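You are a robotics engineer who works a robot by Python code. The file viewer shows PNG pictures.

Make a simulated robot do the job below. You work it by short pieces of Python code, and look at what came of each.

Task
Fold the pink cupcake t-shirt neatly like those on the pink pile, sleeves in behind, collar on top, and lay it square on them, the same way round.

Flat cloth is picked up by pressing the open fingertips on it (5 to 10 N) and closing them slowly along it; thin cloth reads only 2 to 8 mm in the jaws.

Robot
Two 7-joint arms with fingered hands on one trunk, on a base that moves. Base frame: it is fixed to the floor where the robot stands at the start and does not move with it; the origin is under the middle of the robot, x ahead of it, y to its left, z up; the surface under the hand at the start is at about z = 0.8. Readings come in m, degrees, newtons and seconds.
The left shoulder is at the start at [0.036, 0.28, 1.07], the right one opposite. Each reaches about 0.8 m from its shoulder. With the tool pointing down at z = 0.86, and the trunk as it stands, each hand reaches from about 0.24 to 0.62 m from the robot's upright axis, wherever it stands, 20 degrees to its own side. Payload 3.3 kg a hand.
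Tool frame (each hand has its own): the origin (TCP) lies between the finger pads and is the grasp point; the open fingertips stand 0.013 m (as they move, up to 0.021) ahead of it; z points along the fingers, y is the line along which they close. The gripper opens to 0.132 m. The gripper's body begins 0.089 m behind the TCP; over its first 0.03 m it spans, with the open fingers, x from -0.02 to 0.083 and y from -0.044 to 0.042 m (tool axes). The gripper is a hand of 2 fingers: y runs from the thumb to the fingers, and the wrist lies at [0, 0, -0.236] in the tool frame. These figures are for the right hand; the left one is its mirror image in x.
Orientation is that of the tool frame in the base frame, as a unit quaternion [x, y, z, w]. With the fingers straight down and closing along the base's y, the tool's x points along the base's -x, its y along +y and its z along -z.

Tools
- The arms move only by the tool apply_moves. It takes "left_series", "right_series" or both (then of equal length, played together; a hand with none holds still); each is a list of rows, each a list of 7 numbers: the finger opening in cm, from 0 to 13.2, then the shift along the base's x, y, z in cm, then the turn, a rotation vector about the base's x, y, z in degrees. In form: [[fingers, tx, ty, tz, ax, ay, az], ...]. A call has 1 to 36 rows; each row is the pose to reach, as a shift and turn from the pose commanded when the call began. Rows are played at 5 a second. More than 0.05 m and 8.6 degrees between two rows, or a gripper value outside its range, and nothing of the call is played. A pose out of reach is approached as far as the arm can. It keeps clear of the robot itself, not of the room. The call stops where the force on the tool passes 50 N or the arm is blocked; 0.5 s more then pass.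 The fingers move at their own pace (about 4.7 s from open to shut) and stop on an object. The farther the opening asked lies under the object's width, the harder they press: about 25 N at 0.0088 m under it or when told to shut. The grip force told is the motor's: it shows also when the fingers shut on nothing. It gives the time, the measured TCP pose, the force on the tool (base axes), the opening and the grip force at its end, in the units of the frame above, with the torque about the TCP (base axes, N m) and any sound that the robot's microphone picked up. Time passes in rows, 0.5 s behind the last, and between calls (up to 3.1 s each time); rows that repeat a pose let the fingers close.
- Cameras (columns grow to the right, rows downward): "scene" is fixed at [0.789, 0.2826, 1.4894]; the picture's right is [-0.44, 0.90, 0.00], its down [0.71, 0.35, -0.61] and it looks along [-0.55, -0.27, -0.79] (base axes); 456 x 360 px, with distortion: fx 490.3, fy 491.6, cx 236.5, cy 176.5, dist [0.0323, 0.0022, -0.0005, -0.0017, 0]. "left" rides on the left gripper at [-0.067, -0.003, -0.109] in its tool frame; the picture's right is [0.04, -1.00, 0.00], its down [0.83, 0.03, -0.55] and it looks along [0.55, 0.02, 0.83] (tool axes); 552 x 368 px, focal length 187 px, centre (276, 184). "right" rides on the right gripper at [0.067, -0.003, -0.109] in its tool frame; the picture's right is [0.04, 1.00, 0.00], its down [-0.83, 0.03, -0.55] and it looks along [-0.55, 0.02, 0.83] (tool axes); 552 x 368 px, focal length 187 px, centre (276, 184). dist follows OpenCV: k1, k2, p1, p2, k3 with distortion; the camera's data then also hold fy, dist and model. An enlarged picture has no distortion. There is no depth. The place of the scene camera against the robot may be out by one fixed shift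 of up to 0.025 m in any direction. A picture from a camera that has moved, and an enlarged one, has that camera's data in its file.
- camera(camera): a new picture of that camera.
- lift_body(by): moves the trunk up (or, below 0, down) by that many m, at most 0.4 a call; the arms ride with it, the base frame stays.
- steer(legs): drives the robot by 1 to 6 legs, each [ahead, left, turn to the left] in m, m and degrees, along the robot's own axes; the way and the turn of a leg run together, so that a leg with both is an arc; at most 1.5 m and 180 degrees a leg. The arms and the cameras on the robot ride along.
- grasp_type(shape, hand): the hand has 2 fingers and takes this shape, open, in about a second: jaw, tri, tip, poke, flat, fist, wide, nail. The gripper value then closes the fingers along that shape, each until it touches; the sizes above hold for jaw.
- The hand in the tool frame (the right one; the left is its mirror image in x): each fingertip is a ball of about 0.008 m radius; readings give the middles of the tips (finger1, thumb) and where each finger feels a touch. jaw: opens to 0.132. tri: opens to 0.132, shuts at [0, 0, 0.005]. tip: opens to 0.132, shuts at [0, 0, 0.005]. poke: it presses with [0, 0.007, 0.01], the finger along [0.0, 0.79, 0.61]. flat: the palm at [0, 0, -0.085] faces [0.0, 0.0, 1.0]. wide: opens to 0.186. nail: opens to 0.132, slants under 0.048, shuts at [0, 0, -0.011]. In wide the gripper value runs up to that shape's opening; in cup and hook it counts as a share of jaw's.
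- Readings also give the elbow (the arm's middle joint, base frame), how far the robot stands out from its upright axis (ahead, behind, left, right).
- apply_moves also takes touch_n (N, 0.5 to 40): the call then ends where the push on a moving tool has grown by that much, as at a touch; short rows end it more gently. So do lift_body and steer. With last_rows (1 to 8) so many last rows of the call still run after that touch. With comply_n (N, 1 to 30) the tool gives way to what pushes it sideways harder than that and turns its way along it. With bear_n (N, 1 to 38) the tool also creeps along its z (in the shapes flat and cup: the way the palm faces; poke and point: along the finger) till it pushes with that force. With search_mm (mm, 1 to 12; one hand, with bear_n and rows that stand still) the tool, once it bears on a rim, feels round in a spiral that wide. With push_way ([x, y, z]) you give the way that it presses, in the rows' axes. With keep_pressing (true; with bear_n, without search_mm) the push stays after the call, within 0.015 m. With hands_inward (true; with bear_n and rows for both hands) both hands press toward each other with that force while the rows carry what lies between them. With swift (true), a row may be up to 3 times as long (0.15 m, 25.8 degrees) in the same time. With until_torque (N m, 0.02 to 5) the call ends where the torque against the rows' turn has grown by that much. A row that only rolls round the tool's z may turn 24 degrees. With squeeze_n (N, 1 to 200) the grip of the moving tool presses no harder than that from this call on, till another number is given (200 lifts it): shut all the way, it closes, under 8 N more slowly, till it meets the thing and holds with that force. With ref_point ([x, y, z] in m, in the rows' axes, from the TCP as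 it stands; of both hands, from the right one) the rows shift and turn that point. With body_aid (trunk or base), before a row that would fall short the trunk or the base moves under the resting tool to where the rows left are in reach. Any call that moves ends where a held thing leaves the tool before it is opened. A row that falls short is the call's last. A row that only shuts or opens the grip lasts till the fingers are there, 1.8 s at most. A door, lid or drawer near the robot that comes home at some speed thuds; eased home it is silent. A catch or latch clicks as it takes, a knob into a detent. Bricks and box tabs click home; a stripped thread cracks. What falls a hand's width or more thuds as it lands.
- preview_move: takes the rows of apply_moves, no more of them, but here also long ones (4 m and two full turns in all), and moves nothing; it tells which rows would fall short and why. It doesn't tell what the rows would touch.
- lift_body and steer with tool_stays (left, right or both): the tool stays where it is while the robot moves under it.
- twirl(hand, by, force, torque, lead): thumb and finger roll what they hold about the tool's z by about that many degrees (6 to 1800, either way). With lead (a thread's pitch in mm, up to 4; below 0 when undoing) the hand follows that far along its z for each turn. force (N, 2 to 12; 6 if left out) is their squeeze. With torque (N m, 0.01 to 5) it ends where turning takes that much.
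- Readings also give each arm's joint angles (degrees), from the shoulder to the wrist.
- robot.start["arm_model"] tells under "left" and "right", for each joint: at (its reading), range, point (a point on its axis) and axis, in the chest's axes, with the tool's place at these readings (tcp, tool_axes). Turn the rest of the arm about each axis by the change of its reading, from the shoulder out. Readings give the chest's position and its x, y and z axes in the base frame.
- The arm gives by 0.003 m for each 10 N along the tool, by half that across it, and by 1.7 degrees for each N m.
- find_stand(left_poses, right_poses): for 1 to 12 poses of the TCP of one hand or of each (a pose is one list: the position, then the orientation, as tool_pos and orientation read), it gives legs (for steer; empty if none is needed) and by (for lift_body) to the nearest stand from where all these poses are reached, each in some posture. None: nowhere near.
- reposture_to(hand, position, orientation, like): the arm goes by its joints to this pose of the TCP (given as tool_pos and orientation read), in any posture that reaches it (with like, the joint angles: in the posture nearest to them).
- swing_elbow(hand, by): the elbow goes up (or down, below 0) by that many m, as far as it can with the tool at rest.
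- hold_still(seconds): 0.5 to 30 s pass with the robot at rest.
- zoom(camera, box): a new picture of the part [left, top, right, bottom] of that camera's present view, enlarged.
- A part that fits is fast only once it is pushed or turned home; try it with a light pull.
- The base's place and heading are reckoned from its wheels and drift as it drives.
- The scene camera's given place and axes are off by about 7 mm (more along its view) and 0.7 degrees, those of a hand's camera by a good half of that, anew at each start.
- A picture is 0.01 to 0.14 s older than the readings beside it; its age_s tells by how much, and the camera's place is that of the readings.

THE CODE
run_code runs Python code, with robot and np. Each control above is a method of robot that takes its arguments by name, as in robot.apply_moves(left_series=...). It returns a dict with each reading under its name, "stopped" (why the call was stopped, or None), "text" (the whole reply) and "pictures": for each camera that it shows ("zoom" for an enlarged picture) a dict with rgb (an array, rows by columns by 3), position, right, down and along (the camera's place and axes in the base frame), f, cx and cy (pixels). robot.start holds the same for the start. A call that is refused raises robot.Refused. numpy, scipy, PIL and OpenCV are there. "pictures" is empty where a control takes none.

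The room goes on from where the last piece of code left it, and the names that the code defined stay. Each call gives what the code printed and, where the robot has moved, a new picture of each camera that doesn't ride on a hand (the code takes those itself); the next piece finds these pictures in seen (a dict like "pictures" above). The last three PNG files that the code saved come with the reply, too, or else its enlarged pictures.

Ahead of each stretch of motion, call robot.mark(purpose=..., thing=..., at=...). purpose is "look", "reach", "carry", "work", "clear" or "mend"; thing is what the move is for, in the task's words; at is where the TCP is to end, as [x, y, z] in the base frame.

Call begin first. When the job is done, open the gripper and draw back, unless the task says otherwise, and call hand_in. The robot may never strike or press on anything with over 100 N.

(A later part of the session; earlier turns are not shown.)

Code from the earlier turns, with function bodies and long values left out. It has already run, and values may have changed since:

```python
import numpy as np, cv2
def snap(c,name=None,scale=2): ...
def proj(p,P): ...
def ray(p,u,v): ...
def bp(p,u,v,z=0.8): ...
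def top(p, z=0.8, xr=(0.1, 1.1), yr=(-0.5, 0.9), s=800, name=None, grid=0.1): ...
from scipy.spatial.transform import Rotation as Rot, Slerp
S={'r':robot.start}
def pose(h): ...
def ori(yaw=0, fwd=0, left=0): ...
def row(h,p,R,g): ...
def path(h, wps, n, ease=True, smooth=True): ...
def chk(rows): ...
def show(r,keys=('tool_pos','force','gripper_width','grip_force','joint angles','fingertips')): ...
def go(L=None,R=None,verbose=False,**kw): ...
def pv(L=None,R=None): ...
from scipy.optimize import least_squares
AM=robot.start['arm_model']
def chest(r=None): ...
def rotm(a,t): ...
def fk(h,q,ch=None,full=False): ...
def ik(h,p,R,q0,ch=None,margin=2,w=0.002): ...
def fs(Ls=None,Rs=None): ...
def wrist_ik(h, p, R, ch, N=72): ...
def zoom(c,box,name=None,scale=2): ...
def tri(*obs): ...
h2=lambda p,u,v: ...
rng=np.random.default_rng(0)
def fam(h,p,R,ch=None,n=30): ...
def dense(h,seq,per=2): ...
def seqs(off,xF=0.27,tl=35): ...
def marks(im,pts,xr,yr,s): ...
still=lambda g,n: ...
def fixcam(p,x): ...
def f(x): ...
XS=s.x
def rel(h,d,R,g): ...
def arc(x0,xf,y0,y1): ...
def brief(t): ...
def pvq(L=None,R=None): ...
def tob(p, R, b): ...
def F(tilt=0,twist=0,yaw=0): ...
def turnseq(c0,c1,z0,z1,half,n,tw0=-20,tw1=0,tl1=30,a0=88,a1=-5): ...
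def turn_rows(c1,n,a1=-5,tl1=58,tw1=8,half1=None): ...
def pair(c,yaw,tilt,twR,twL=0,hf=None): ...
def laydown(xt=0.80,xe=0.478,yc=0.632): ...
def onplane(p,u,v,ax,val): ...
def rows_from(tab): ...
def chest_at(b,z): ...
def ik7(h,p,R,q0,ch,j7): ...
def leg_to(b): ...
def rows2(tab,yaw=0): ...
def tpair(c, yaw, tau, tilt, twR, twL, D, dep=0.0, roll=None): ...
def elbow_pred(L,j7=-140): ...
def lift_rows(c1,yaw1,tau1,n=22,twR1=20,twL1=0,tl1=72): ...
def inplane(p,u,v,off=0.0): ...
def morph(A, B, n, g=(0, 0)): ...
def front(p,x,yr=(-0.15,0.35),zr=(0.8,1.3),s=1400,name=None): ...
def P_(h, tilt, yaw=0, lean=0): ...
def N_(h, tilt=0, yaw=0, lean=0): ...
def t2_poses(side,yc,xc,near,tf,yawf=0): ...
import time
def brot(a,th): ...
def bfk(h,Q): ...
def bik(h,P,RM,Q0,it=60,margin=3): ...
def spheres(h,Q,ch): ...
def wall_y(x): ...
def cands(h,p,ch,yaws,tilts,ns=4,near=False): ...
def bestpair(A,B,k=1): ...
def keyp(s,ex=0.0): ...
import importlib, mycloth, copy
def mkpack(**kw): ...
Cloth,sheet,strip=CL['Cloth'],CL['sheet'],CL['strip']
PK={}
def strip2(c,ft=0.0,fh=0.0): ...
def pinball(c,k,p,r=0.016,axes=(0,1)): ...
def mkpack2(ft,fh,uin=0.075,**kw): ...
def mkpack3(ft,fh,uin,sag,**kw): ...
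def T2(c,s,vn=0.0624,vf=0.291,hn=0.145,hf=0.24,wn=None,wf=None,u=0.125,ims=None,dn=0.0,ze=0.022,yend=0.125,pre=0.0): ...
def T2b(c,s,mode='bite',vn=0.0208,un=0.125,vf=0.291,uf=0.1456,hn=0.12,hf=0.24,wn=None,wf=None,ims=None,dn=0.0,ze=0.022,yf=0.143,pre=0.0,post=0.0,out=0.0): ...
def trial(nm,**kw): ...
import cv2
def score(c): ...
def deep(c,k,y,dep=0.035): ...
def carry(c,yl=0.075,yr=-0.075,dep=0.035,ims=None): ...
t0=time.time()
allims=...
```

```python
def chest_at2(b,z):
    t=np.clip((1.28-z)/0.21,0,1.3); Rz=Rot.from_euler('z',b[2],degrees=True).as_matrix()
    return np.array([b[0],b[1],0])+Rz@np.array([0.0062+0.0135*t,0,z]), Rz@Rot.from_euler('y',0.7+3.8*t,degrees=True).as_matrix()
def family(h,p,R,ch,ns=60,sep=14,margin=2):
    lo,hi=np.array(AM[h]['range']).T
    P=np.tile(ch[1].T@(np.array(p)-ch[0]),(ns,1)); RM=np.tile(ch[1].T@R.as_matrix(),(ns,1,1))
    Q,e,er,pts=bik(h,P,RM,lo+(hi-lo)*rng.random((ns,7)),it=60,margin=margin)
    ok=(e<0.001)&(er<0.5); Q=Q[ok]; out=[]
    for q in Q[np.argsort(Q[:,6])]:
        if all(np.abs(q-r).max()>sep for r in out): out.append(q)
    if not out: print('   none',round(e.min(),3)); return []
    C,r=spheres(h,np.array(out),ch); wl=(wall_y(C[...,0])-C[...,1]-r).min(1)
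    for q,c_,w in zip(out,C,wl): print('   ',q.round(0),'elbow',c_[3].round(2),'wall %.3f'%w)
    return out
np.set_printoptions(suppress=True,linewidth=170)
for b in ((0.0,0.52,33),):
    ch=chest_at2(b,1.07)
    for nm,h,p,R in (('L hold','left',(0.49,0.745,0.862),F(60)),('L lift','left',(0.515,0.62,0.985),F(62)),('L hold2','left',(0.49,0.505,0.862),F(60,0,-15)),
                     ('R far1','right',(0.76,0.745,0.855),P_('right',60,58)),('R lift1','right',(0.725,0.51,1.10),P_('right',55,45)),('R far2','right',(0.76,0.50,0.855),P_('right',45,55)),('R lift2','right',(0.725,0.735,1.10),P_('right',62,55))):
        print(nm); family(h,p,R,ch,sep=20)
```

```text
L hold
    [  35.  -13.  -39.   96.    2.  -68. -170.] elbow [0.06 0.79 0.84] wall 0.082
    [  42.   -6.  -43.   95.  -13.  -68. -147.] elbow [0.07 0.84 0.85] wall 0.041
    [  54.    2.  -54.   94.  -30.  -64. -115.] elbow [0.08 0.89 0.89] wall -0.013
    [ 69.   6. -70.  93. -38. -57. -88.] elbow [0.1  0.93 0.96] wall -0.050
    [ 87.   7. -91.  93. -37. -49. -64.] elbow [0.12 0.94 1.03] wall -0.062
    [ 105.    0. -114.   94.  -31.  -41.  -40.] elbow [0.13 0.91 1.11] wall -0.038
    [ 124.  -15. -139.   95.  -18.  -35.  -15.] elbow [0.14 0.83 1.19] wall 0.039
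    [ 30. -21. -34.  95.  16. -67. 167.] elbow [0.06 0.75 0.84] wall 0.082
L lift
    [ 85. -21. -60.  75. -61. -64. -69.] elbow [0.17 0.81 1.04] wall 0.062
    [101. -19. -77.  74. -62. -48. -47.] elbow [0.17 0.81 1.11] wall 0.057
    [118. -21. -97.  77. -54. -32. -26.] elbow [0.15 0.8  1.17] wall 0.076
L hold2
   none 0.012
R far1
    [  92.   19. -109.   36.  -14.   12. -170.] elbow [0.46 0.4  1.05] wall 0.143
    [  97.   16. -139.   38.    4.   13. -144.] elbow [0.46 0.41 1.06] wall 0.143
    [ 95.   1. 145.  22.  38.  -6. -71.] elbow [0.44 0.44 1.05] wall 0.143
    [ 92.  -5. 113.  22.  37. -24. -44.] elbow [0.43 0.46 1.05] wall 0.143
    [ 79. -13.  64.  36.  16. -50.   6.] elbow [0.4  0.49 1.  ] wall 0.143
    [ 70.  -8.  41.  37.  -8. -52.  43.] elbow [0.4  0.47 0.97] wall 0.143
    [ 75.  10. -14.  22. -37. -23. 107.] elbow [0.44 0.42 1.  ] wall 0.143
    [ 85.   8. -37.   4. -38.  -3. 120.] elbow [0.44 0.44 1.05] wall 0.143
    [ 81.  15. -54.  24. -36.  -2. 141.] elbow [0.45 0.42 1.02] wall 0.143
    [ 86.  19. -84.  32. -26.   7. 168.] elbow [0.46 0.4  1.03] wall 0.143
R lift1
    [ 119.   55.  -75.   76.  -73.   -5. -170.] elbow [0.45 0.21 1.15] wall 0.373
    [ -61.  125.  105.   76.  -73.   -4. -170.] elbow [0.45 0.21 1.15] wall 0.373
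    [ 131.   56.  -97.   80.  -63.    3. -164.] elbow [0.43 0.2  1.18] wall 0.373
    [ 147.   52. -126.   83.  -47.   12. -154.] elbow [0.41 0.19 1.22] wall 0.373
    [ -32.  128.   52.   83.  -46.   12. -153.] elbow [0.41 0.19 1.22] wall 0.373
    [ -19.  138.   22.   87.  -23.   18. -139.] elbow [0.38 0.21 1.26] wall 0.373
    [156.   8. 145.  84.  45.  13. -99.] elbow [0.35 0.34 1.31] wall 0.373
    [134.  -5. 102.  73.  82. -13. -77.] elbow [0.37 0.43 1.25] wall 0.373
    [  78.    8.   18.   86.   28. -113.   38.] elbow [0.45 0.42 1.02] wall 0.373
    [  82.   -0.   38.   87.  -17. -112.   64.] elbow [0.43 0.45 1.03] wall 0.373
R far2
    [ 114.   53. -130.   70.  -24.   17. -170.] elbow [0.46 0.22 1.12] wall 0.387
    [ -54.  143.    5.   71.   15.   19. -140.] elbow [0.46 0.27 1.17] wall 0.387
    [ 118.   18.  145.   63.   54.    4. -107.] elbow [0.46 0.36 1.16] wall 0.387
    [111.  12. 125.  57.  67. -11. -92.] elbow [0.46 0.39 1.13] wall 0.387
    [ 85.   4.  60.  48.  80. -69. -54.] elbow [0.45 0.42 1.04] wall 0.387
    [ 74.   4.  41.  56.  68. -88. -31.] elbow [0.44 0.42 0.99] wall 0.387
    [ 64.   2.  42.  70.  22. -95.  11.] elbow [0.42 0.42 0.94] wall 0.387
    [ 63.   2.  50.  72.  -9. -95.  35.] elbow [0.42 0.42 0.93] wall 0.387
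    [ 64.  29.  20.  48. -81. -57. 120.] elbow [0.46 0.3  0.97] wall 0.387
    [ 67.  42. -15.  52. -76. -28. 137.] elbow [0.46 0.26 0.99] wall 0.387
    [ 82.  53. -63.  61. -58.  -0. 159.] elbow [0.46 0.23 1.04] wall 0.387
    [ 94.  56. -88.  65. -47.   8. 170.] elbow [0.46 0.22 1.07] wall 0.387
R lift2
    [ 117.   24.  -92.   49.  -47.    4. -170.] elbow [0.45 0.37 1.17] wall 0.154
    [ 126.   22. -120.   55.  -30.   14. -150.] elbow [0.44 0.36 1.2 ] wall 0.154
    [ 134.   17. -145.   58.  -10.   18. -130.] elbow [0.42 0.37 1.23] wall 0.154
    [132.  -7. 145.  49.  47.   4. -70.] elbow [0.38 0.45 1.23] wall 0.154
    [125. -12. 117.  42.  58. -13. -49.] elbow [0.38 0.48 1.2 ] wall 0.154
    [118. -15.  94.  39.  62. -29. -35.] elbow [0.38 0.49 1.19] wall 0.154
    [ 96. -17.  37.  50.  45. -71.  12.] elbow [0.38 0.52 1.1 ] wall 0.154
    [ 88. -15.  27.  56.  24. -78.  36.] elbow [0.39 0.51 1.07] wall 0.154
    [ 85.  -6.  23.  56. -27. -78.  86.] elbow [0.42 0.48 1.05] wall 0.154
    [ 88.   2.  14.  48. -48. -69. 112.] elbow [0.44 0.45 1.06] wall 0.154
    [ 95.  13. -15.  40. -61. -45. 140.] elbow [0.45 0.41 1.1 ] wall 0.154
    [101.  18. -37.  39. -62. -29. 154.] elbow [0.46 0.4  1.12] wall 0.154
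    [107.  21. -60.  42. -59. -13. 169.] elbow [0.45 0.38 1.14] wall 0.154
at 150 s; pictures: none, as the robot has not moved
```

```python
for b in ((0.04,0.45,0),):
    ch=chest_at2(b,1.07)
    for nm,h,p,R in (('R hold','right',(0.505,0.55,0.86),F(60,12,10)),('R lift','right',(0.525,0.625,0.94),F(62,12,20)),('R hold2','right',(0.492,0.735,0.86),F(58,0,45)),('R lift2','right',(0.515,0.62,0.98),F(60,0,35)),
                     ('L far1','left',(0.758,0.505,0.855),P_('left',58,-40)),('L lift1','left',(0.715,0.74,1.10),P_('left',50,-10)),('L far2','left',(0.758,0.74,0.855),P_('left',50,-15)),('L lift2','left',(0.725,0.51,1.10),P_('left',60,-25))):
        print(nm); family(h,p,R,ch,sep=22)
```

```text
R hold
    [  52.  -10.  -84.   98.   63.  -80. -168.] elbow [0.29 0.25 0.88] wall 0.357
    [  56.   -5.  -84.  101.   43.  -83. -146.] elbow [0.3  0.22 0.89] wall 0.357
    [  58.   -2.  -77.  103.    0.  -84. -109.] elbow [0.31 0.21 0.9 ] wall 0.357
    [ 60.  -3. -72. 102. -26. -83. -87.] elbow [0.32 0.21 0.91] wall 0.357
    [ 63.  -5. -70. 100. -49. -82. -65.] elbow [0.33 0.22 0.93] wall 0.357
    [ 70.  -7. -72.  97. -68. -79. -43.] elbow [0.34 0.23 0.96] wall 0.357
    [ 109.  -18. -111.   97.  -65.  -50.    9.] elbow [0.34 0.28 1.13] wall 0.357
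    [ 36. -21. -69.  95.  76. -67. 157.] elbow [0.22 0.3  0.85] wall 0.357
R lift
    [  51.  -21.  -58.   89.   15.  -76. -153.] elbow [0.28 0.3  0.9 ] wall 0.280
    [  56.  -18.  -57.   90.   -6.  -77. -130.] elbow [0.3  0.28 0.91] wall 0.280
    [  62.  -16.  -57.   88.  -28.  -75. -105.] elbow [0.32 0.27 0.94] wall 0.280
    [ 70. -15. -60.  86. -45. -71. -83.] elbow [0.33 0.27 0.97] wall 0.280
    [ 82. -14. -69.  84. -55. -63. -61.] elbow [0.35 0.26 1.02] wall 0.280
    [ 98. -14. -85.  84. -56. -51. -37.] elbow [0.35 0.27 1.09] wall 0.280
    [ 117.  -18. -106.   86.  -48.  -36.  -14.] elbow [0.33 0.29 1.17] wall 0.280
R hold2
   none 0.022
R lift2
    [ 75. -21. -47.  82. -73. -72. -74.] elbow [0.33 0.29 1.  ] wall 0.283
    [ 98. -15. -72.  83. -70. -49. -45.] elbow [0.35 0.27 1.09] wall 0.283
    [121. -15. -99.  87. -53. -29. -22.] elbow [0.32 0.27 1.19] wall 0.283
L far1
    [  93.    7. -110.   39.  -16.   12. -170.] elbow [0.37 0.74 1.05] wall 0.127
    [  99.    3. -136.   41.    1.   14. -146.] elbow [0.37 0.73 1.07] wall 0.135
    [ 97. -13. 145.  25.  40.  -5. -73.] elbow [0.36 0.68 1.06] wall 0.146
    [ 92. -21. 103.  26.  39. -30. -38.] elbow [0.36 0.65 1.05] wall 0.146
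    [ 68. -21.  34.  40.  -7. -56.  43.] elbow [0.34 0.64 0.97] wall 0.146
    [ 67. -12.  17.  35. -26. -49.  72.] elbow [0.34 0.68 0.96] wall 0.146
    [ 73.  -4.  -9.  27. -38. -33. 100.] elbow [0.36 0.71 0.99] wall 0.146
    [ 87.  -5. -43.   4. -41.  -3. 123.] elbow [0.36 0.68 1.05] wall 0.146
    [ 83.   4. -65.  28. -38.  -0. 149.] elbow [0.37 0.72 1.03] wall 0.141
L lift1
    [ 120.   26.  -80.   46.  -72.   -7. -170.] elbow [0.32 0.83 1.19] wall 0.035
    [ 135.   25. -121.   58.  -51.   16. -147.] elbow [0.29 0.83 1.24] wall 0.035
    [ 143.   21. -144.   64.  -32.   24. -130.] elbow [0.28 0.82 1.26] wall 0.051
    [136. -10. 126.  54.  60.   9. -56.] elbow [0.3  0.7  1.25] wall 0.081
    [128. -13. 103.  47.  72.  -6. -42.] elbow [0.32 0.69 1.23] wall 0.094
    [115. -13.  61.  37.  81. -41. -22.] elbow [0.34 0.69 1.19] wall 0.100
    [ 99.  -6.  10.  45.  74. -86.   7.] elbow [0.36 0.7  1.12] wall 0.100
    [ 85.  -2.   6.  66.  22. -98.  58.] elbow [0.37 0.72 1.05] wall 0.100
    [ 84.  -2.  13.  67.  -3. -98.  76.] elbow [0.37 0.73 1.05] wall 0.100
    [ 87.  -1.  21.  63. -37. -98. 103.] elbow [0.37 0.74 1.06] wall 0.074
    [ 93.   5.  20.  49. -68. -92. 133.] elbow [0.37 0.77 1.09] wall 0.043
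    [106.  19. -26.  37. -82. -50. 166.] elbow [0.34 0.81 1.15] wall 0.037
L far2
    [  96.   31.  -99.   55.  -35.   -3. -170.] elbow [0.34 0.86 1.07] wall 0.009
    [ 104.   29. -122.   57.  -23.    3. -154.] elbow [0.34 0.85 1.1 ] wall 0.017
    [ 111.   23. -145.   59.   -9.    7. -137.] elbow [0.35 0.83 1.13] wall 0.035
    [111.  -4. 145.  54.  37.  -5. -77.] elbow [0.36 0.73 1.13] wall 0.068
    [ 82. -17.  63.  50.  46. -51. -12.] elbow [0.36 0.67 1.02] wall 0.082
    [ 72. -15.  44.  55.  34. -62.  11.] elbow [0.35 0.67 0.98] wall 0.082
    [ 65. -11.  33.  59.  16. -68.  35.] elbow [0.34 0.69 0.95] wall 0.082
    [ 61.  -5.  26.  59.  -6. -69.  61.] elbow [0.33 0.71 0.93] wall 0.082
    [ 61.   7.  11.  54. -36. -61. 101.] elbow [0.33 0.77 0.94] wall 0.052
    [ 74.  25. -39.  48. -50. -30. 150.] elbow [0.34 0.84 1.  ] wall 0.026
    [ 82.  29. -62.  50. -47. -17. 166.] elbow [0.34 0.85 1.03] wall 0.014
L lift2
    [ 111.    8.  -71.   50.  -59.  -17. -170.] elbow [0.35 0.74 1.16] wall 0.121
    [ 125.    8. -106.   57.  -43.    2. -145.] elbow [0.33 0.75 1.21] wall 0.120
    [ 135.    4. -132.   62.  -24.   11. -125.] elbow [0.31 0.73 1.24] wall 0.137
    [ 80. -21.   5.  64.   1. -81.  78.] elbow [0.35 0.63 1.03] wall 0.146
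    [ 81. -16.   5.  62. -25. -80. 102.] elbow [0.36 0.65 1.04] wall 0.146
    [ 87.  -9.  -3.  54. -51. -71. 132.] elbow [0.36 0.68 1.06] wall 0.146
    [100.   3. -37.  47. -64. -42. 167.] elbow [0.36 0.73 1.12] wall 0.136
at 150 s; pictures: none, as the robot has not moved
```

```python
def wallc(h,q,ch):
    C,r=spheres(h,np.array([q]),ch); return (wall_y(C[0,:,0])-C[0,:,1]-r).min(),C[0,3]
def trace(h,poses,ch,q0,j7):
    q=np.array(q0,float)
    for p,R in poses:
        o=ik7(h,np.array(p),R,q,ch,j7); q=o[0] if isinstance(o,tuple) else o
        P,RT=fk(h,q,ch); w,e=wallc(h,q,ch)
        print('  ',np.round(p,3),q.round(0),'err %.3f'%np.linalg.norm(P-p),'elbow',e.round(2),'wall %.3f'%w)
line=[((x,0.747,z),F(t)) for x,z,t in ((0.80,1.197,78),(0.73,1.11,70),(0.665,1.043,62),(0.62,1.0,62),(0.58,0.96,61),(0.53,0.91,60),(0.485,0.862,60))]
for b,z in (((0.045,0.445,6),1.28),((-0.012,0.42,18),1.28),((0.0,0.505,33),1.15),((0.0,0.505,33),1.07)):
    print(b,z); trace('left',line if b[2]<10 else line[2:],chest_at2(b,z),[50,0,-50,70,0,-60,-140],-140)
```

```text
(0.045, 0.445, 6) 1.28
   [0.8   0.747 1.197] [  68.   11.  -35.   49.   -9.  -31. -140.] err 0.000 elbow [0.31 0.79 1.19] wall 0.068
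   [0.73  0.747 1.11 ] [  50.   17.  -29.   75.  -13.  -45. -140.] err 0.000 elbow [0.26 0.82 1.12] wall 0.047
   [0.665 0.747 1.043] [  37.   18.  -22.   89.  -18.  -54. -140.] err 0.000 elbow [0.21 0.83 1.07] wall 0.045
   [0.62  0.747 1.   ] [  26.   23.  -26.   98.  -10.  -52. -140.] err 0.000 elbow [0.17 0.84 1.05] wall 0.028
   [0.58  0.747 0.96 ] [  19.   29.  -32.  103.   -2.  -50. -140.] err 0.000 elbow [0.13 0.86 1.04] wall 0.011
   [0.53  0.747 0.91 ] [  13.   36.  -43.  106.   12.  -45. -140.] err 0.000 elbow [0.1  0.89 1.04] wall -0.012
   [0.485 0.747 0.862] [  11.   41.  -57.  104.   28.  -38. -140.] err 0.000 elbow [0.08 0.9  1.05] wall -0.026
(-0.012, 0.42, 18) 1.28
   [0.665 0.747 1.043] [  66.   -0.  -40.   33.  -17.  -25. -140.] err 0.000 elbow [0.19 0.76 1.18] wall 0.073
   [0.62  0.747 1.   ] [  52.    7.  -39.   56.  -14.  -33. -140.] err 0.000 elbow [0.15 0.79 1.12] wall 0.075
   [0.58  0.747 0.96 ] [  43.   12.  -40.   67.  -11.  -35. -140.] err 0.000 elbow [0.11 0.8  1.08] wall 0.076
   [0.53  0.747 0.91 ] [  33.   18.  -44.   75.   -6.  -34. -140.] err 0.000 elbow [0.06 0.81 1.05] wall 0.065
   [0.485 0.747 0.862] [  26.   22.  -49.   78.    2.  -29. -140.] err 0.000 elbow [0.03 0.82 1.04] wall 0.058
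(0.0, 0.505, 33) 1.15
   [0.665 0.747 1.043] [  86.  -23.  -52.   24.  -22.  -27. -124.] err 0.021 elbow [0.16 0.79 1.14] wall 0.070
   [0.62  0.747 1.   ] [  71.  -20.  -40.   43.  -18.  -42. -140.] err 0.000 elbow [0.15 0.8  1.07] wall 0.074
   [0.58  0.747 0.96 ] [  59.  -13.  -43.   63.  -17.  -50. -140.] err 0.000 elbow [0.12 0.82 1.01] wall 0.055
   [0.53  0.747 0.91 ] [  48.   -5.  -48.   79.  -14.  -54. -140.] err 0.000 elbow [0.08 0.84 0.96] wall 0.041
   [0.485 0.747 0.862] [  40.    3.  -55.   88.   -7.  -53. -140.] err 0.000 elbow [0.04 0.85 0.93] wall 0.024
(0.0, 0.505, 33) 1.07
   [0.665 0.747 1.043] [  96.  -23.  -44.   24.  -29.  -31. -123.] err 0.022 elbow [0.17 0.79 1.1 ] wall 0.069
   [0.62  0.747 1.   ] [  80.  -22.  -31.   44.  -24.  -51. -140.] err 0.000 elbow [0.16 0.8  1.03] wall 0.073
   [0.58  0.747 0.96 ] [  66.  -17.  -32.   66.  -26.  -61. -140.] err 0.000 elbow [0.14 0.81 0.96] wall 0.060
   [0.53  0.747 0.91 ] [  52.  -11.  -35.   84.  -26.  -67. -140.] err 0.000 elbow [0.11 0.82 0.9 ] wall 0.054
   [0.485 0.747 0.862] [  42.   -4.  -41.   97.  -22.  -67. -140.] err 0.000 elbow [0.06 0.83 0.86] wall 0.042
at 150 s; pictures: none, as the robot has not moved
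```

```python
for h in ('left','right'):
    p,R=pose(h); print(h,p,'z',R.apply([0,0,1]).round(3),'y',R.apply([0,1,0]).round(3))
    s=least_squares(lambda a:(F(*a)*R.inv()).as_rotvec(),[65,0,0]); print('  F params',s.x.round(1))
def grips(x,yc,z,tl,twR,twL=0,hang=1.0,yaw=0,dxr=0.02):
    # x,z: left TCP; yc: centre line of the shirt
    Rz=Rot.from_euler('z',yaw,degrees=True); c=np.array([x,yc,z])
    return (c+Rz.apply([0,0.1255,0]),F(tl,twL,yaw)),(c+Rz.apply([0.008*hang+dxr*(1-hang),-0.0725,-0.016*hang]),F(tl,twR,yaw))
def toL(seq,b=None):
    L=[];R=[]
    for a,c_ in seq:
        if b is not None: a=tob(*a,b); c_=tob(*c_,b)
        L.append(row('left',*a,0)); R.append(row('right',*c_,0))
    return L,R
for b in ((0.045,0.445,6),(0.046,0.46,6),(0.046,0.47,5)):
  for twR in (12,20):
    seq=[grips(x,0.622,z,tl,twR) for x,z,tl in ((0.70,1.23,74),(0.74,1.23,75),(0.778,1.232,76),(0.795,1.222,78),(0.799,1.202,78),(0.788,1.177,76),(0.73,1.115,70),(0.665,1.048,62))]
    print(b,twR,pvq(*toL(seq,b)))
```

```text
left [0.368  0.2054 0.905 ] z [ 0.905 -0.052 -0.421] y [-0.422 -0.003 -0.907]
  F params [65.  -3.3  0.4]
right [0.3766 0.0073 0.9011] z [ 0.898  0.135 -0.419] y [-0.423 -0.001 -0.906]
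  F params [65.   7.6  0.2]
(0.045, 0.445, 6) 12 right hand would fall short: row 3, 4, 5, 6, 7 (row 3: the arm would meet the robot's body; short by 0.026 m and 1.0 degrees; another posture of the arm reaches the last 
(0.045, 0.445, 6) 20 right hand would fall short: row 4, 5, 6 (row 4: the arm is stretched; short by 0.02 m and 2.0 degrees; another posture of the arm reaches the last pose; with body_aid th
(0.046, 0.46, 6) 12 right hand would fall short: row 3, 4, 5, 6 (row 3: the arm would meet the robot's body; short by 0.007 m and 0.0 degrees; another posture of the arm reaches the last pos
(0.046, 0.46, 6) 20 right hand would fall short: row 4, 5, 6 (row 4: the arm is stretched; short by 0.005 m and 1.0 degrees; another posture of the arm reaches the last pose; with body_aid t
(0.046, 0.47, 5) 12 right hand would fall short: row 3, 4, 5, 6 (row 3: the arm would meet the robot's body; short by 0.005 m and 0.0 degrees; another posture of the arm reaches the last pos
(0.046, 0.47, 5) 20 right hand would fall short: row 4, 5, 6 (row 4: the arm is stretched; short by 0.005 m and 1.0 degrees; another posture of the arm reaches the last pose; with body_aid t
at 150 s; pictures: scene
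```

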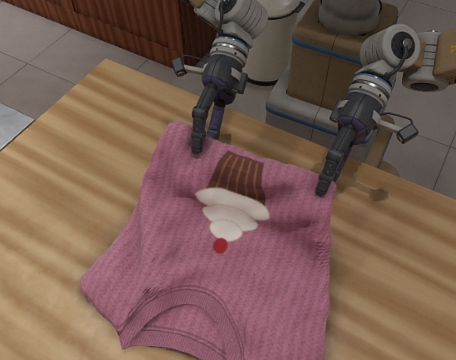

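```python
S1=(0.046,0.468,7)
a,b_=grips(0.757,0.622,1.24,75,17,-1); hl=tob(*a,S1); hr=tob(*b_,S1); print(hl[0],hr[0])
pl0,Rl0=pose('left'); pr0,Rr0=pose('right')
def mid(R0_,R1,t): return Slerp([0,1],Rot.concatenate([R0_,R1]))(t)
n=20
L=path('left',[(0.35,np.array([0.475,0.228,1.03]),mid(Rl0,hl[1],0.35),0),(0.72,np.array([0.585,0.258,1.16]),mid(Rl0,hl[1],0.72),0),(1,hl[0],hl[1],0)],n)
R=path('right',[(0.35,np.array([0.478,0.030,1.02]),mid(Rr0,hr[1],0.35),0),(0.72,np.array([0.578,0.061,1.146]),mid(Rr0,hr[1],0.72),0),(1,hr[0],hr[1],0)],n)
print(chk(L),chk(R)); t=pvq(L,R); print(t)
if 'short' not in t:
    robot.mark(purpose='carry',thing='pink cupcake t-shirt',at=[float(x) for x in hl[0]])
    go(L,R); print(S['r']['left_elbow'],S['r']['right_elbow'])
    ps=snap('scene','s.png',2); pl=snap('left','l.png',2); pr=snap('right','r.png',2)
```

```text
[0.61952872 0.28305838 1.24      ] [0.60368368 0.08553134 1.224     ]
(np.float64(3.08), np.float64(0.69)) (np.float64(2.94), np.float64(0.65))
every row is in reach
t 155.3 stopped None
left {'tool_pos': [0.6193, 0.2825, 1.2399], 'force': [-0.6, 0.3, -2.3], 'gripper_width': 0.0143, 'grip_force': 25.0, 'joint angles': [76.5, 21.5, -51.6, 69.2, -25.4, -43.3, -108.8], 'fingertips': [[0.0003, 0.0092, 0.0022], [0.0002, -0.011, 0.0036]]} z-axis [ 0.96 -0.13 -0.26]
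right {'tool_pos': [0.604, 0.0847, 1.2243], 'force': [2.7, -0.9, -0.8], 'gripper_width': 0.0148, 'grip_force': 24.8, 'joint angles': [77.7, -3.3, -59.3, 54.4, -7.6, -48.8, -112.6], 'fingertips': [[0.0, 0.0088, 0.002], [-0.0003, -0.0128, 0.0027]]} z-axis [ 0.95  0.18 -0.25]
[0.177, 0.458, 1.231] [0.187, -0.147, 1.231]
at 156 s; pictures: scene, s.png, l.png, r.png
```

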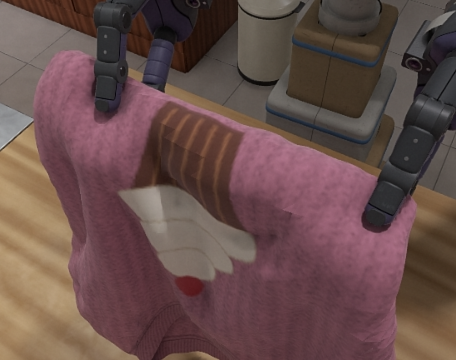

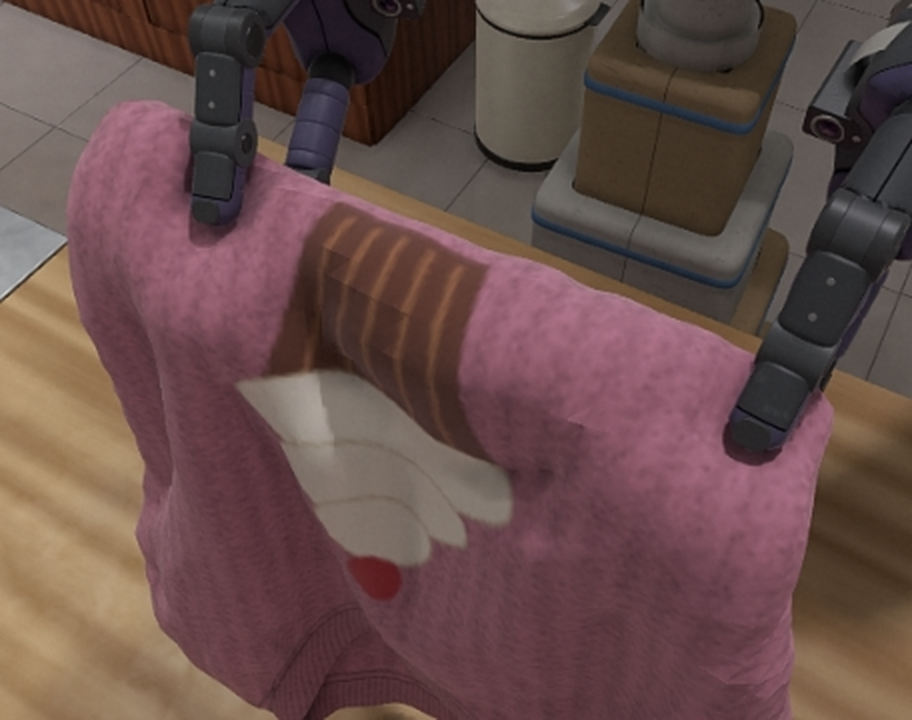

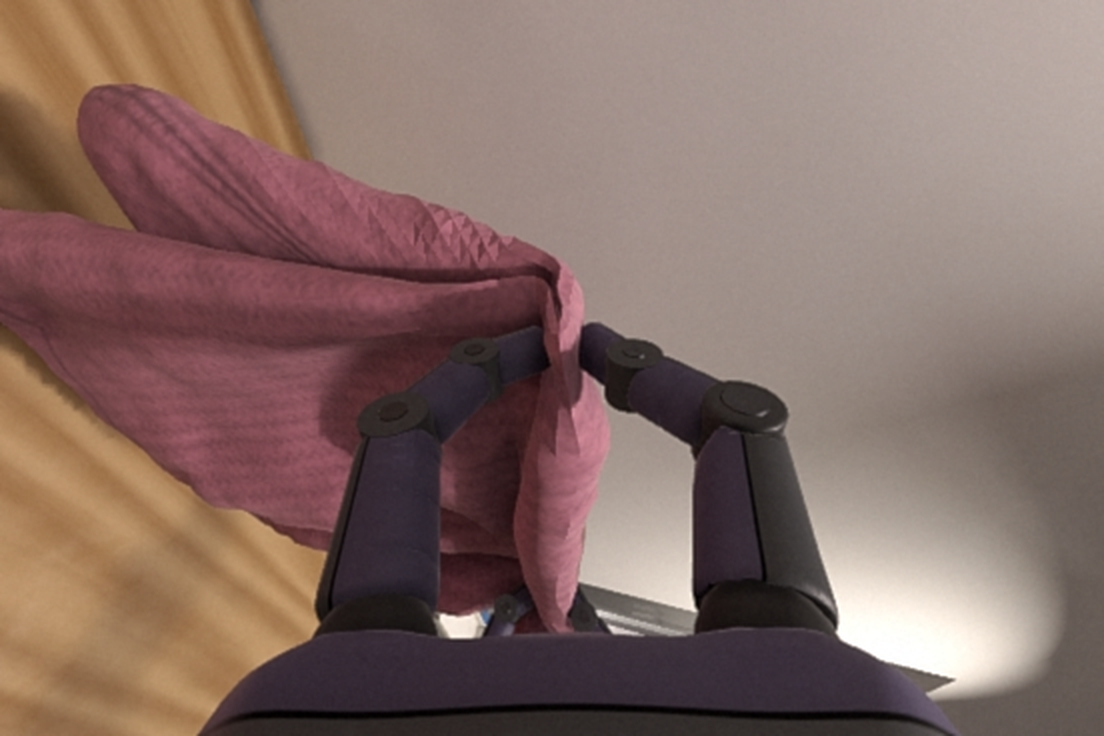

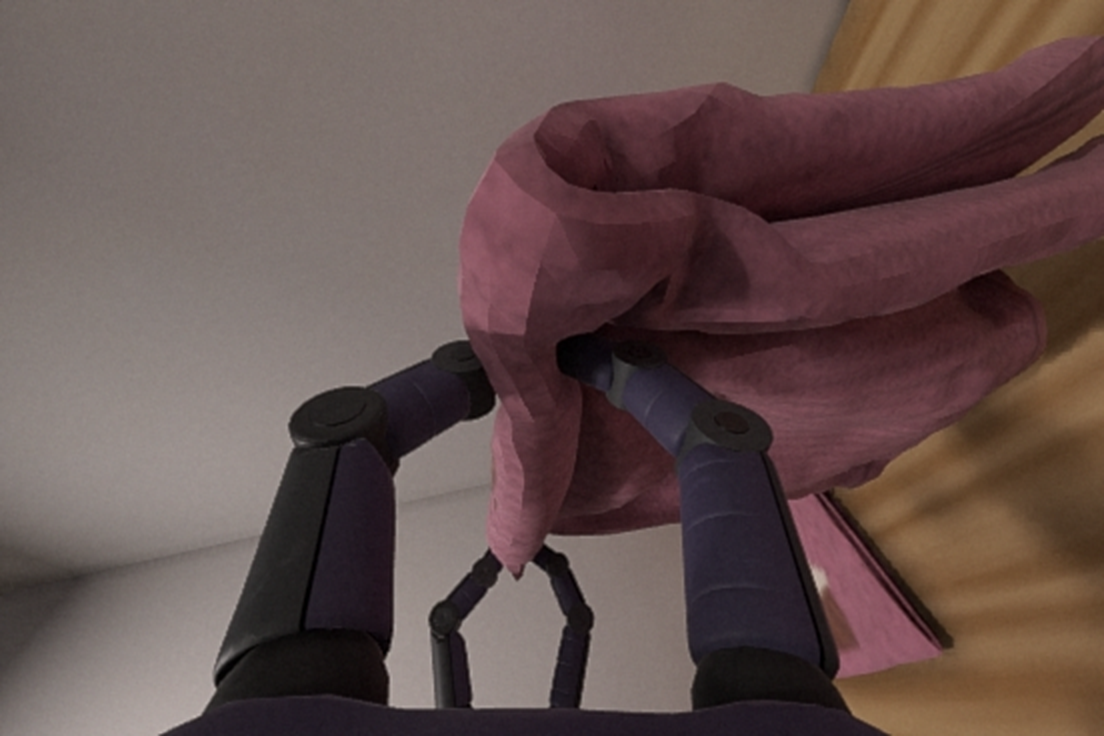

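```python
qs=fixcam(ps,XS)
print('R shoulder', tri(h2(qs,160,615),h2(pr,1095,45)))
print('collar tip R',onplane(qs,140,357,0,0.645),'cherry',onplane(qs,188,288,0,0.655))
for xx in (0.62,0.64,0.66):
    print(xx,'R sh',onplane(qs,80,308,0,xx).round(3))
print('hem R corner by right cam',[onplane(pr,1040/2,320/2,2,z).round(3) for z in (0.89,0.91,0.93)])
print('hem L corner by right cam',[onplane(pr,880/2,475/2,2,z).round(3) for z in (0.89,0.91,0.93)])
print('L shoulder by left cam',[onplane(pl,90/2,105/2,2,z).round(3) for z in (0.91,0.93,0.95)])
print('hem R corner by left cam',[onplane(pl,270/2,525/2,2,z).round(3) for z in (0.89,0.91,0.93)])
robot.mark(purpose='carry',thing='pink cupcake t-shirt',at=[0.62,0.283,1.24])
r=robot.swing_elbow(hand='left',by=-0.2); S['r']=r; show(r); print(r['left_elbow'], r['stands out'])
```

```text
R shoulder (array([0.6756, 0.0185, 0.9236]), array([0.0093, 0.0093]))
collar tip R [0.645 0.079 1.175] cherry [0.655 0.133 1.253]
0.62 R sh [0.62  0.015 1.144]
0.64 R sh [0.64  0.048 1.183]
0.66 R sh [0.66  0.082 1.222]
hem R corner by right cam [array([2.487, 0.535, 0.89 ]), array([2.376, 0.505, 0.91 ]), array([2.266, 0.475, 0.93 ])]
hem L corner by right cam [array([-7.71 , -3.652,  0.89 ]), array([-7.251, -3.448,  0.91 ]), array([-6.793, -3.245,  0.93 ])]
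L shoulder by left cam [array([0.729, 0.38 , 0.91 ]), array([0.718, 0.38 , 0.93 ]), array([0.706, 0.379, 0.95 ])]
hem R corner by left cam [array([0.701, 0.261, 0.89 ]), array([0.692, 0.266, 0.91 ]), array([0.682, 0.272, 0.93 ])]
t 157.6 stopped None
left {'tool_pos': [0.6194, 0.2819, 1.2391], 'force': [-0.1, 0.3, -2.3], 'gripper_width': 0.0143, 'grip_force': 25.2, 'joint angles': [60.9, 3.0, -14.0, 70.6, -11.6, -53.3, -158.2], 'fingertips': [[0.0003, 0.0092, 0.0022], [0.0002, -0.011, 0.0036]]} z-axis [ 0.96 -0.14 -0.26]
right {'tool_pos': [0.604, 0.0834, 1.2245], 'force': [2.8, -1.0, -0.7], 'gripper_width': 0.0148, 'grip_force': 25.1, 'joint angles': [77.7, -3.2, -59.3, 54.5, -7.7, -48.8, -112.6], 'fingertips': [[0.0, 0.0088, 0.002], [-0.0003, -0.0128, 0.0027]]} z-axis [ 0.95  0.18 -0.25]
[0.169, 0.38, 1.162] [0.76, 0.31, 0.35, 0.34]
at 158 s; pictures: scene
```

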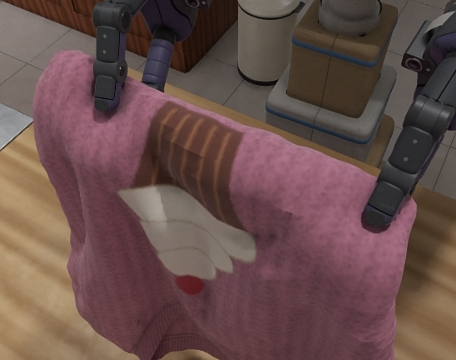

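```python
print('collar tip R',[onplane(qs,280,715,2,z).round(3) for z in (0.89,0.91)],'cherry',[onplane(qs,376,577,2,z).round(3) for z in (1.08,1.10)])
print('hem corner (right cam, near side)',[onplane(pr,1040,320,2,z).round(3) for z in (0.89,0.91,0.93)])
print('hem far corner by right cam',[onplane(pr,880,475,2,z).round(3) for z in (0.89,0.91,0.93)])
print('L shoulder by left cam',[onplane(pl,90,105,2,z).round(3) for z in (0.91,0.93,0.95)])
print('hem L by left cam',[onplane(pl,0,210,2,z).round(3) for z in (0.91,0.93,0.95)],[onplane(pl,0,322,2,z).round(3) for z in (0.91,0.93)])
print('hem R corner by left cam',[onplane(pl,270,525,2,z).round(3) for z in (0.89,0.91,0.93)])
print('hem R by right cam edge',[onplane(pr,1103,140,2,z).round(3) for z in (0.91,0.93,0.95)],[onplane(pr,1103,220,2,z).round(3) for z in (0.91,0.93,0.95)])
```

```text
collar tip R [array([0.681, 0.112, 0.89 ]), array([0.685, 0.119, 0.91 ])] cherry [array([0.649, 0.178, 1.08 ]), array([0.656, 0.184, 1.1  ])]
hem corner (right cam, near side) [array([0.622, 0.144, 0.89 ]), array([0.616, 0.136, 0.91 ]), array([0.61 , 0.128, 0.93 ])]
hem far corner by right cam [array([0.614, 0.325, 0.89 ]), array([0.608, 0.307, 0.91 ]), array([0.603, 0.289, 0.93 ])]
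L shoulder by left cam [array([0.732, 0.355, 0.91 ]), array([0.721, 0.355, 0.93 ]), array([0.709, 0.356, 0.95 ])]
hem L by left cam [array([0.656, 0.315, 0.91 ]), array([0.649, 0.318, 0.93 ]), array([0.642, 0.32 , 0.95 ])] [array([0.617, 0.266, 0.91 ]), array([0.612, 0.271, 0.93 ])]
hem R corner by left cam [array([ 0.63 , -0.017,  0.89 ]), array([0.625, 0.003, 0.91 ]), array([0.619, 0.023, 0.93 ])]
hem R by right cam edge [array([0.657, 0.048, 0.91 ]), array([0.648, 0.045, 0.93 ]), array([0.64 , 0.042, 0.95 ])] [array([0.631, 0.08 , 0.91 ]), array([0.624, 0.075, 0.93 ]), array([0.617, 0.071, 0.95 ])]
at 158 s; pictures: none, as the robot has not moved
```

```python
robot.mark(purpose='carry',thing='pink cupcake t-shirt',at=[0.757,0.747,1.24])
r=robot.steer(legs=leg_to(S1)); S['r']=r; show(r); print(r['robot x, y, heading'],r['left_elbow'],r['stands out'],r['text'][-300:])
pl=snap('left','l.png',2); pr=snap('right','r.png',2)
```

```text
t 160.7 stopped None
left {'tool_pos': [0.7631, 0.738, 1.2392], 'force': [-0.7, 0.2, -2.6], 'gripper_width': 0.0143, 'grip_force': 25.0, 'joint angles': [61.0, 3.2, -14.4, 70.6, -11.4, -53.1, -158.0], 'fingertips': [[0.0003, 0.0092, 0.0022], [0.0002, -0.011, 0.0036]]} z-axis [ 0.97 -0.03 -0.26]
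right {'tool_pos': [0.7696, 0.5387, 1.2239], 'force': [3.3, -1.1, -0.7], 'gripper_width': 0.0148, 'grip_force': 24.3, 'joint angles': [77.7, -3.2, -59.3, 54.4, -7.6, -48.6, -112.6], 'fingertips': [[0.0, 0.0088, 0.002], [-0.0003, -0.0128, 0.0027]]} z-axis [ 0.93  0.28 -0.25]
[0.0488, 0.4646, 6.2] [0.304, 0.786, 1.162] [0.76, 0.28, 0.35, 0.34] , -112.6]
right_elbow: [0.38, 0.262, 1.232]
trunk travel left (down, up): [-0.563, 0.198]
robot x, y, heading: [0.0488, 0.4646, 6.2]
stands out: [0.76, 0.28, 0.35, 0.34]
chest position: [0.057, 0.4695, 1.281]
chest axes: [[0.994, 0.1087, -0.0142], [-0.1087, 0.9941, -0.0011], [0.014, 0.0027, 0.9999]]
at 161 s; pictures: scene, l.png, r.png
```

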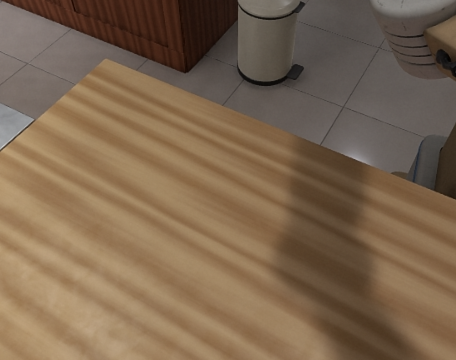

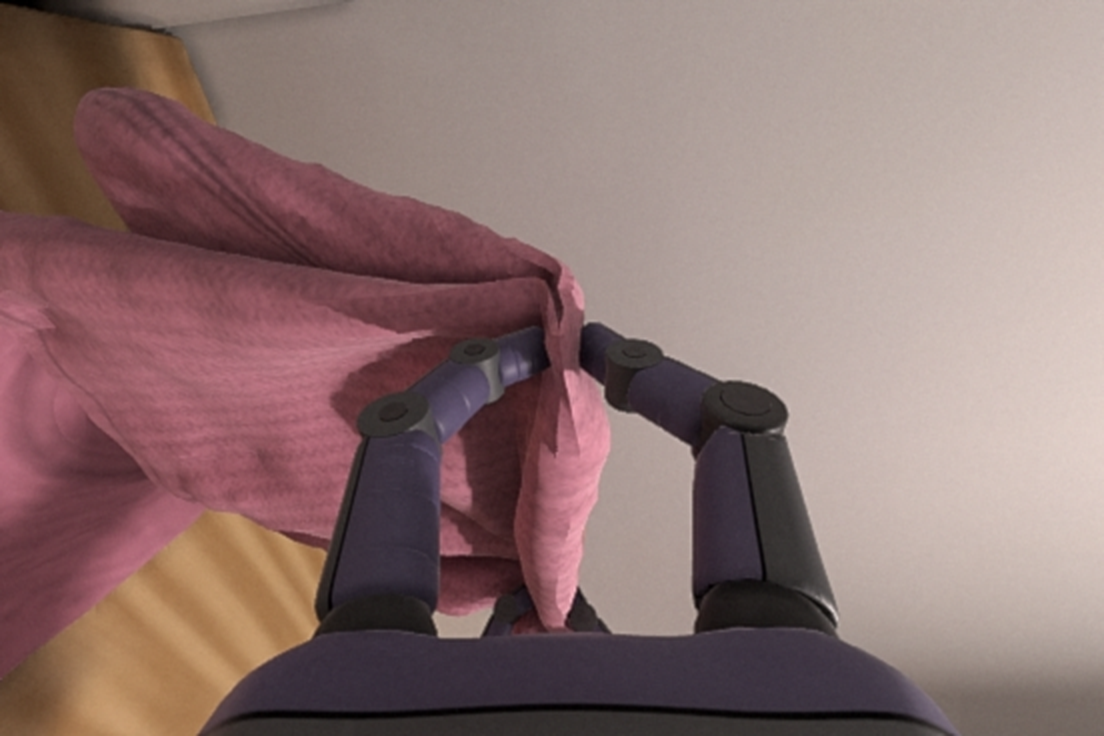

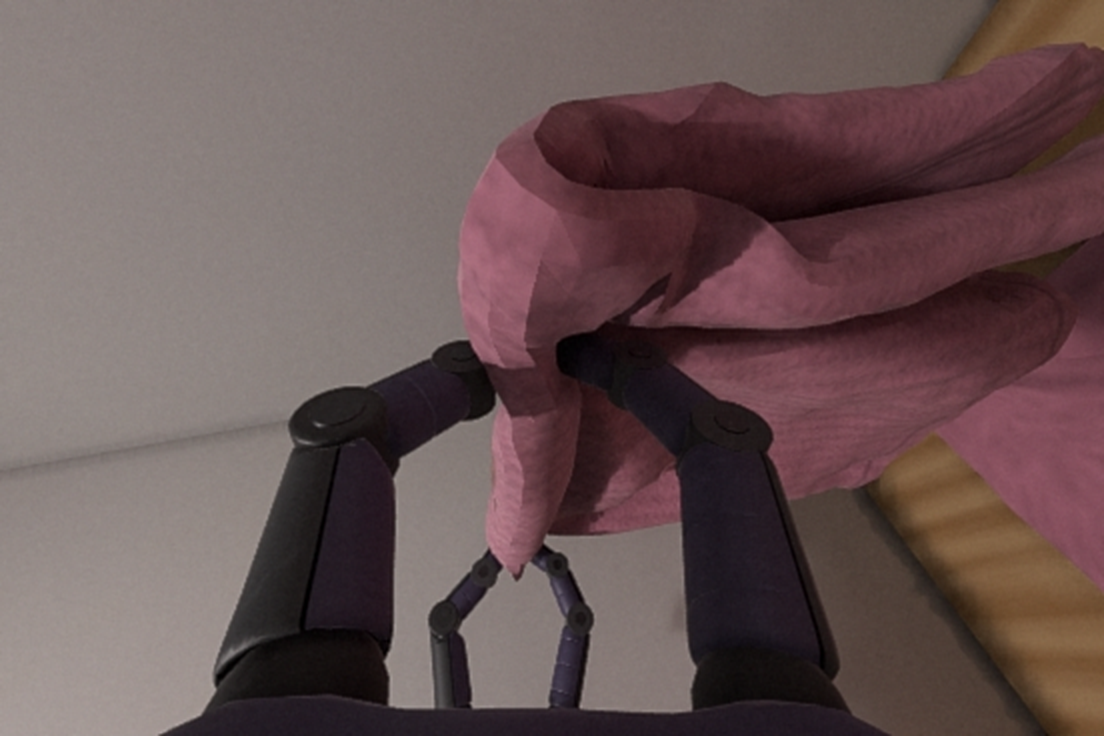

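```python
print('pile right edge',onplane(pl,200,515,2,0.831),onplane(pl,100,595,2,0.831),onplane(pl,2,678,2,0.831))
print('pile left edge',onplane(pr,937,433,2,0.831),onplane(pr,1020,515,2,0.831),onplane(pr,1102,593,2,0.831))
def G2(xl,zl,tl,twR,twL,yc,dx,dz): return (np.array([xl,yc+0.1255,zl]),F(tl,twL,0)),(np.array([xl+dx,yc-0.0725,zl+dz]),F(tl,twR,0))
tab=[(0.775,1.236,76,18,-1,0.615,0.005,-0.010),(0.785,1.226,77,19,-1,0.617,0.005,-0.004),(0.791,1.21,78,19,-1,0.618,0.004,0.0),(0.791,1.192,78,19,-1,0.618,0.004,0.0),(0.785,1.172,77,19,-1,0.618,0.004,0.0)]
for t in np.linspace(0,1,7)[1:]: tab.append((0.785-0.12*t,1.172-0.127*t,77-14*t,19-4*t,-1,0.618+0.004*t,0.004,0.0))
L,R=toL([G2(*q) for q in tab]); print(chk(L),chk(R),pvq(L,R)); print(elbow_pred(L).round(3)[::2])
```

```text
pile right edge [0.787 0.467 0.831] [0.702 0.473 0.831] [0.641 0.475 0.831]
pile left edge [0.77  0.749 0.831] [0.69  0.75  0.831] [0.631 0.749 0.831]
(np.float64(2.91), np.float64(2.33)) (np.float64(2.91), np.float64(2.43)) every row is in reach
[[0.311 0.818 1.186]
 [0.31  0.816 1.183]
 [0.302 0.819 1.164]
 [0.275 0.834 1.125]
 [0.247 0.842 1.094]
 [0.217 0.845 1.067]]
at 164 s; pictures: scene
```

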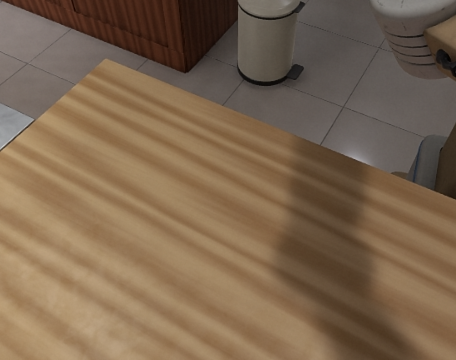

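```python
print('table left edge/wall',onplane(pl,180,38,2,0.8),onplane(pl,100,26,2,0.8),onplane(pl,5,14,2,0.8),'far edge',onplane(pl,213,115,2,0.8))
DY=-0.011; YC=0.611
def wall_y(x): return 0.935+DY-(x-0.1)*0.0435
line=[((x,YC+0.1255,z),F(t)) for x,z,t in ((0.79,1.197,78),(0.73,1.11,70),(0.70,1.08,67),(0.665,1.043,62),(0.62,1.0,62),(0.58,0.96,61),(0.53,0.91,60),(0.485,0.862,60))]
q=S['r']['left_joint angles']
for b,z,sl in (((0.0488,0.4646,6.2),1.28,slice(0,4)),((0.01,0.40,13),1.28,slice(2,8)),((0.0,0.42,18),1.28,slice(2,8)),((0.0,0.495,33),1.07,slice(7,8))):
    print(b,z); trace('left',line[sl],chest_at2(b,z),q,-140)
```

```text
table left edge/wall [1.033 0.876 0.8  ] [0.969 0.878 0.8  ] [0.913 0.878 0.8  ] far edge [1.029 0.815 0.8  ]
(0.0488, 0.4646, 6.2) 1.28
   [0.79  0.736 1.197] [  65.   10.  -36.   57.   -6.  -37. -140.] err 0.000 elbow [0.31 0.81 1.18] wall 0.047
   [0.73  0.736 1.11 ] [  50.   15.  -33.   76.   -8.  -48. -140.] err 0.000 elbow [0.27 0.83 1.11] wall 0.027
   [0.7   0.736 1.08 ] [  44.   16.  -32.   84.   -9.  -52. -140.] err 0.000 elbow [0.25 0.84 1.09] wall 0.022
   [0.665 0.736 1.043] [  37.   17.  -28.   90.  -12.  -57. -140.] err 0.000 elbow [0.22 0.84 1.07] wall 0.021
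(0.01, 0.4, 13) 1.28
   [0.7   0.736 1.08 ] [  60.    9.  -35.   51.  -16.  -32. -140.] err 0.000 elbow [0.22 0.77 1.15] wall 0.071
   [0.665 0.736 1.043] [  52.   12.  -31.   62.  -19.  -39. -140.] err 0.000 elbow [0.19 0.78 1.12] wall 0.072
   [0.62  0.736 1.   ] [  41.   17.  -31.   75.  -16.  -41. -140.] err 0.000 elbow [0.15 0.79 1.08] wall 0.071
   [0.58  0.736 0.96 ] [  33.   21.  -33.   83.  -12.  -40. -140.] err 0.000 elbow [0.11 0.8  1.06] wall 0.063
   [0.53  0.736 0.91 ] [  24.   26.  -37.   89.   -5.  -37. -140.] err 0.000 elbow [0.07 0.81 1.04] wall 0.051
   [0.485 0.736 0.862] [  17.   30.  -44.   90.    6.  -31. -140.] err 0.000 elbow [0.03 0.83 1.04] wall 0.042
(0.0, 0.42, 18) 1.28
   [0.7   0.736 1.08 ] [  73.   -6.  -42.   20.  -13.  -17. -140.] err 0.000 elbow [0.22 0.73 1.21] wall 0.071
   [0.665 0.736 1.043] [  61.    2.  -39.   44.  -16.  -32. -140.] err 0.000 elbow [0.19 0.77 1.16] wall 0.072
   [0.62  0.736 1.   ] [  49.    8.  -39.   62.  -13.  -36. -140.] err 0.000 elbow [0.15 0.79 1.1 ] wall 0.074
   [0.58  0.736 0.96 ] [  40.   13.  -41.   72.  -10.  -37. -140.] err 0.000 elbow [0.11 0.8  1.07] wall 0.064
   [0.53  0.736 0.91 ] [  32.   18.  -45.   79.   -4.  -36. -140.] err 0.000 elbow [0.07 0.81 1.05] wall 0.053
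   [0.485 0.736 0.862] [  25.   23.  -51.   82.    5.  -31. -140.] err 0.000 elbow [0.03 0.82 1.04] wall 0.044
(0.0, 0.495, 33) 1.07
   [0.485 0.736 0.862] [  42.   -4.  -41.   97.  -21.  -67. -140.] err 0.000 elbow [0.06 0.82 0.86] wall 0.041
at 164 s; pictures: none, as the robot has not moved
```

```python
tab=[(0.775,1.236,76,18,-1,0.610,0.005,-0.010),(0.785,1.226,77,19,-1,0.608,0.005,-0.004),(0.791,1.21,78,19,-1,0.607,0.004,0.0),(0.791,1.192,78,19,-1,0.607,0.004,0.0),(0.785,1.172,77,19,-1,0.607,0.004,0.0)]
for t in np.linspace(0,1,6)[1:]: tab.append((0.785-0.09*t,1.172-0.097*t,77-10*t,19-3*t,-1,0.607+0.003*t,0.004,0.0))
L,R=toL([G2(*q) for q in tab]); t=pvq(L,R); print(chk(L),chk(R),t)
if 'short' not in t:
    robot.mark(purpose='carry',thing='pink cupcake t-shirt',at=[0.695,0.736,1.075])
    go(L,R); print(S['r']['left_elbow'])
    pl=snap('left','l.png',2); pr=snap('right','r.png',2)
```

```text
(np.float64(2.65), np.float64(2.0)) (np.float64(2.65), np.float64(2.09)) every row is in reach
t 166.7 stopped None
left {'tool_pos': [0.6947, 0.7352, 1.0749], 'force': [-0.8, 0.3, -2.1], 'gripper_width': 0.014, 'grip_force': 24.9, 'joint angles': [41.1, 15.1, -28.7, 86.5, -8.1, -52.5, -144.0], 'fingertips': [[0.0003, 0.0092, 0.0022], [0.0002, -0.011, 0.0036]]} z-axis [ 0.92 -0.01 -0.39]
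right {'tool_pos': [0.6983, 0.5382, 1.0753], 'force': [2.9, -0.8, -0.4], 'gripper_width': 0.0148, 'grip_force': 25.2, 'joint angles': [61.4, 2.4, -69.6, 71.0, 3.7, -56.6, -111.5], 'fingertips': [[0.0, 0.0088, 0.002], [-0.0003, -0.0128, 0.0027]]} z-axis [ 0.88  0.28 -0.37]
[0.236, 0.832, 1.082]
at 167 s; pictures: scene, l.png, r.png
```

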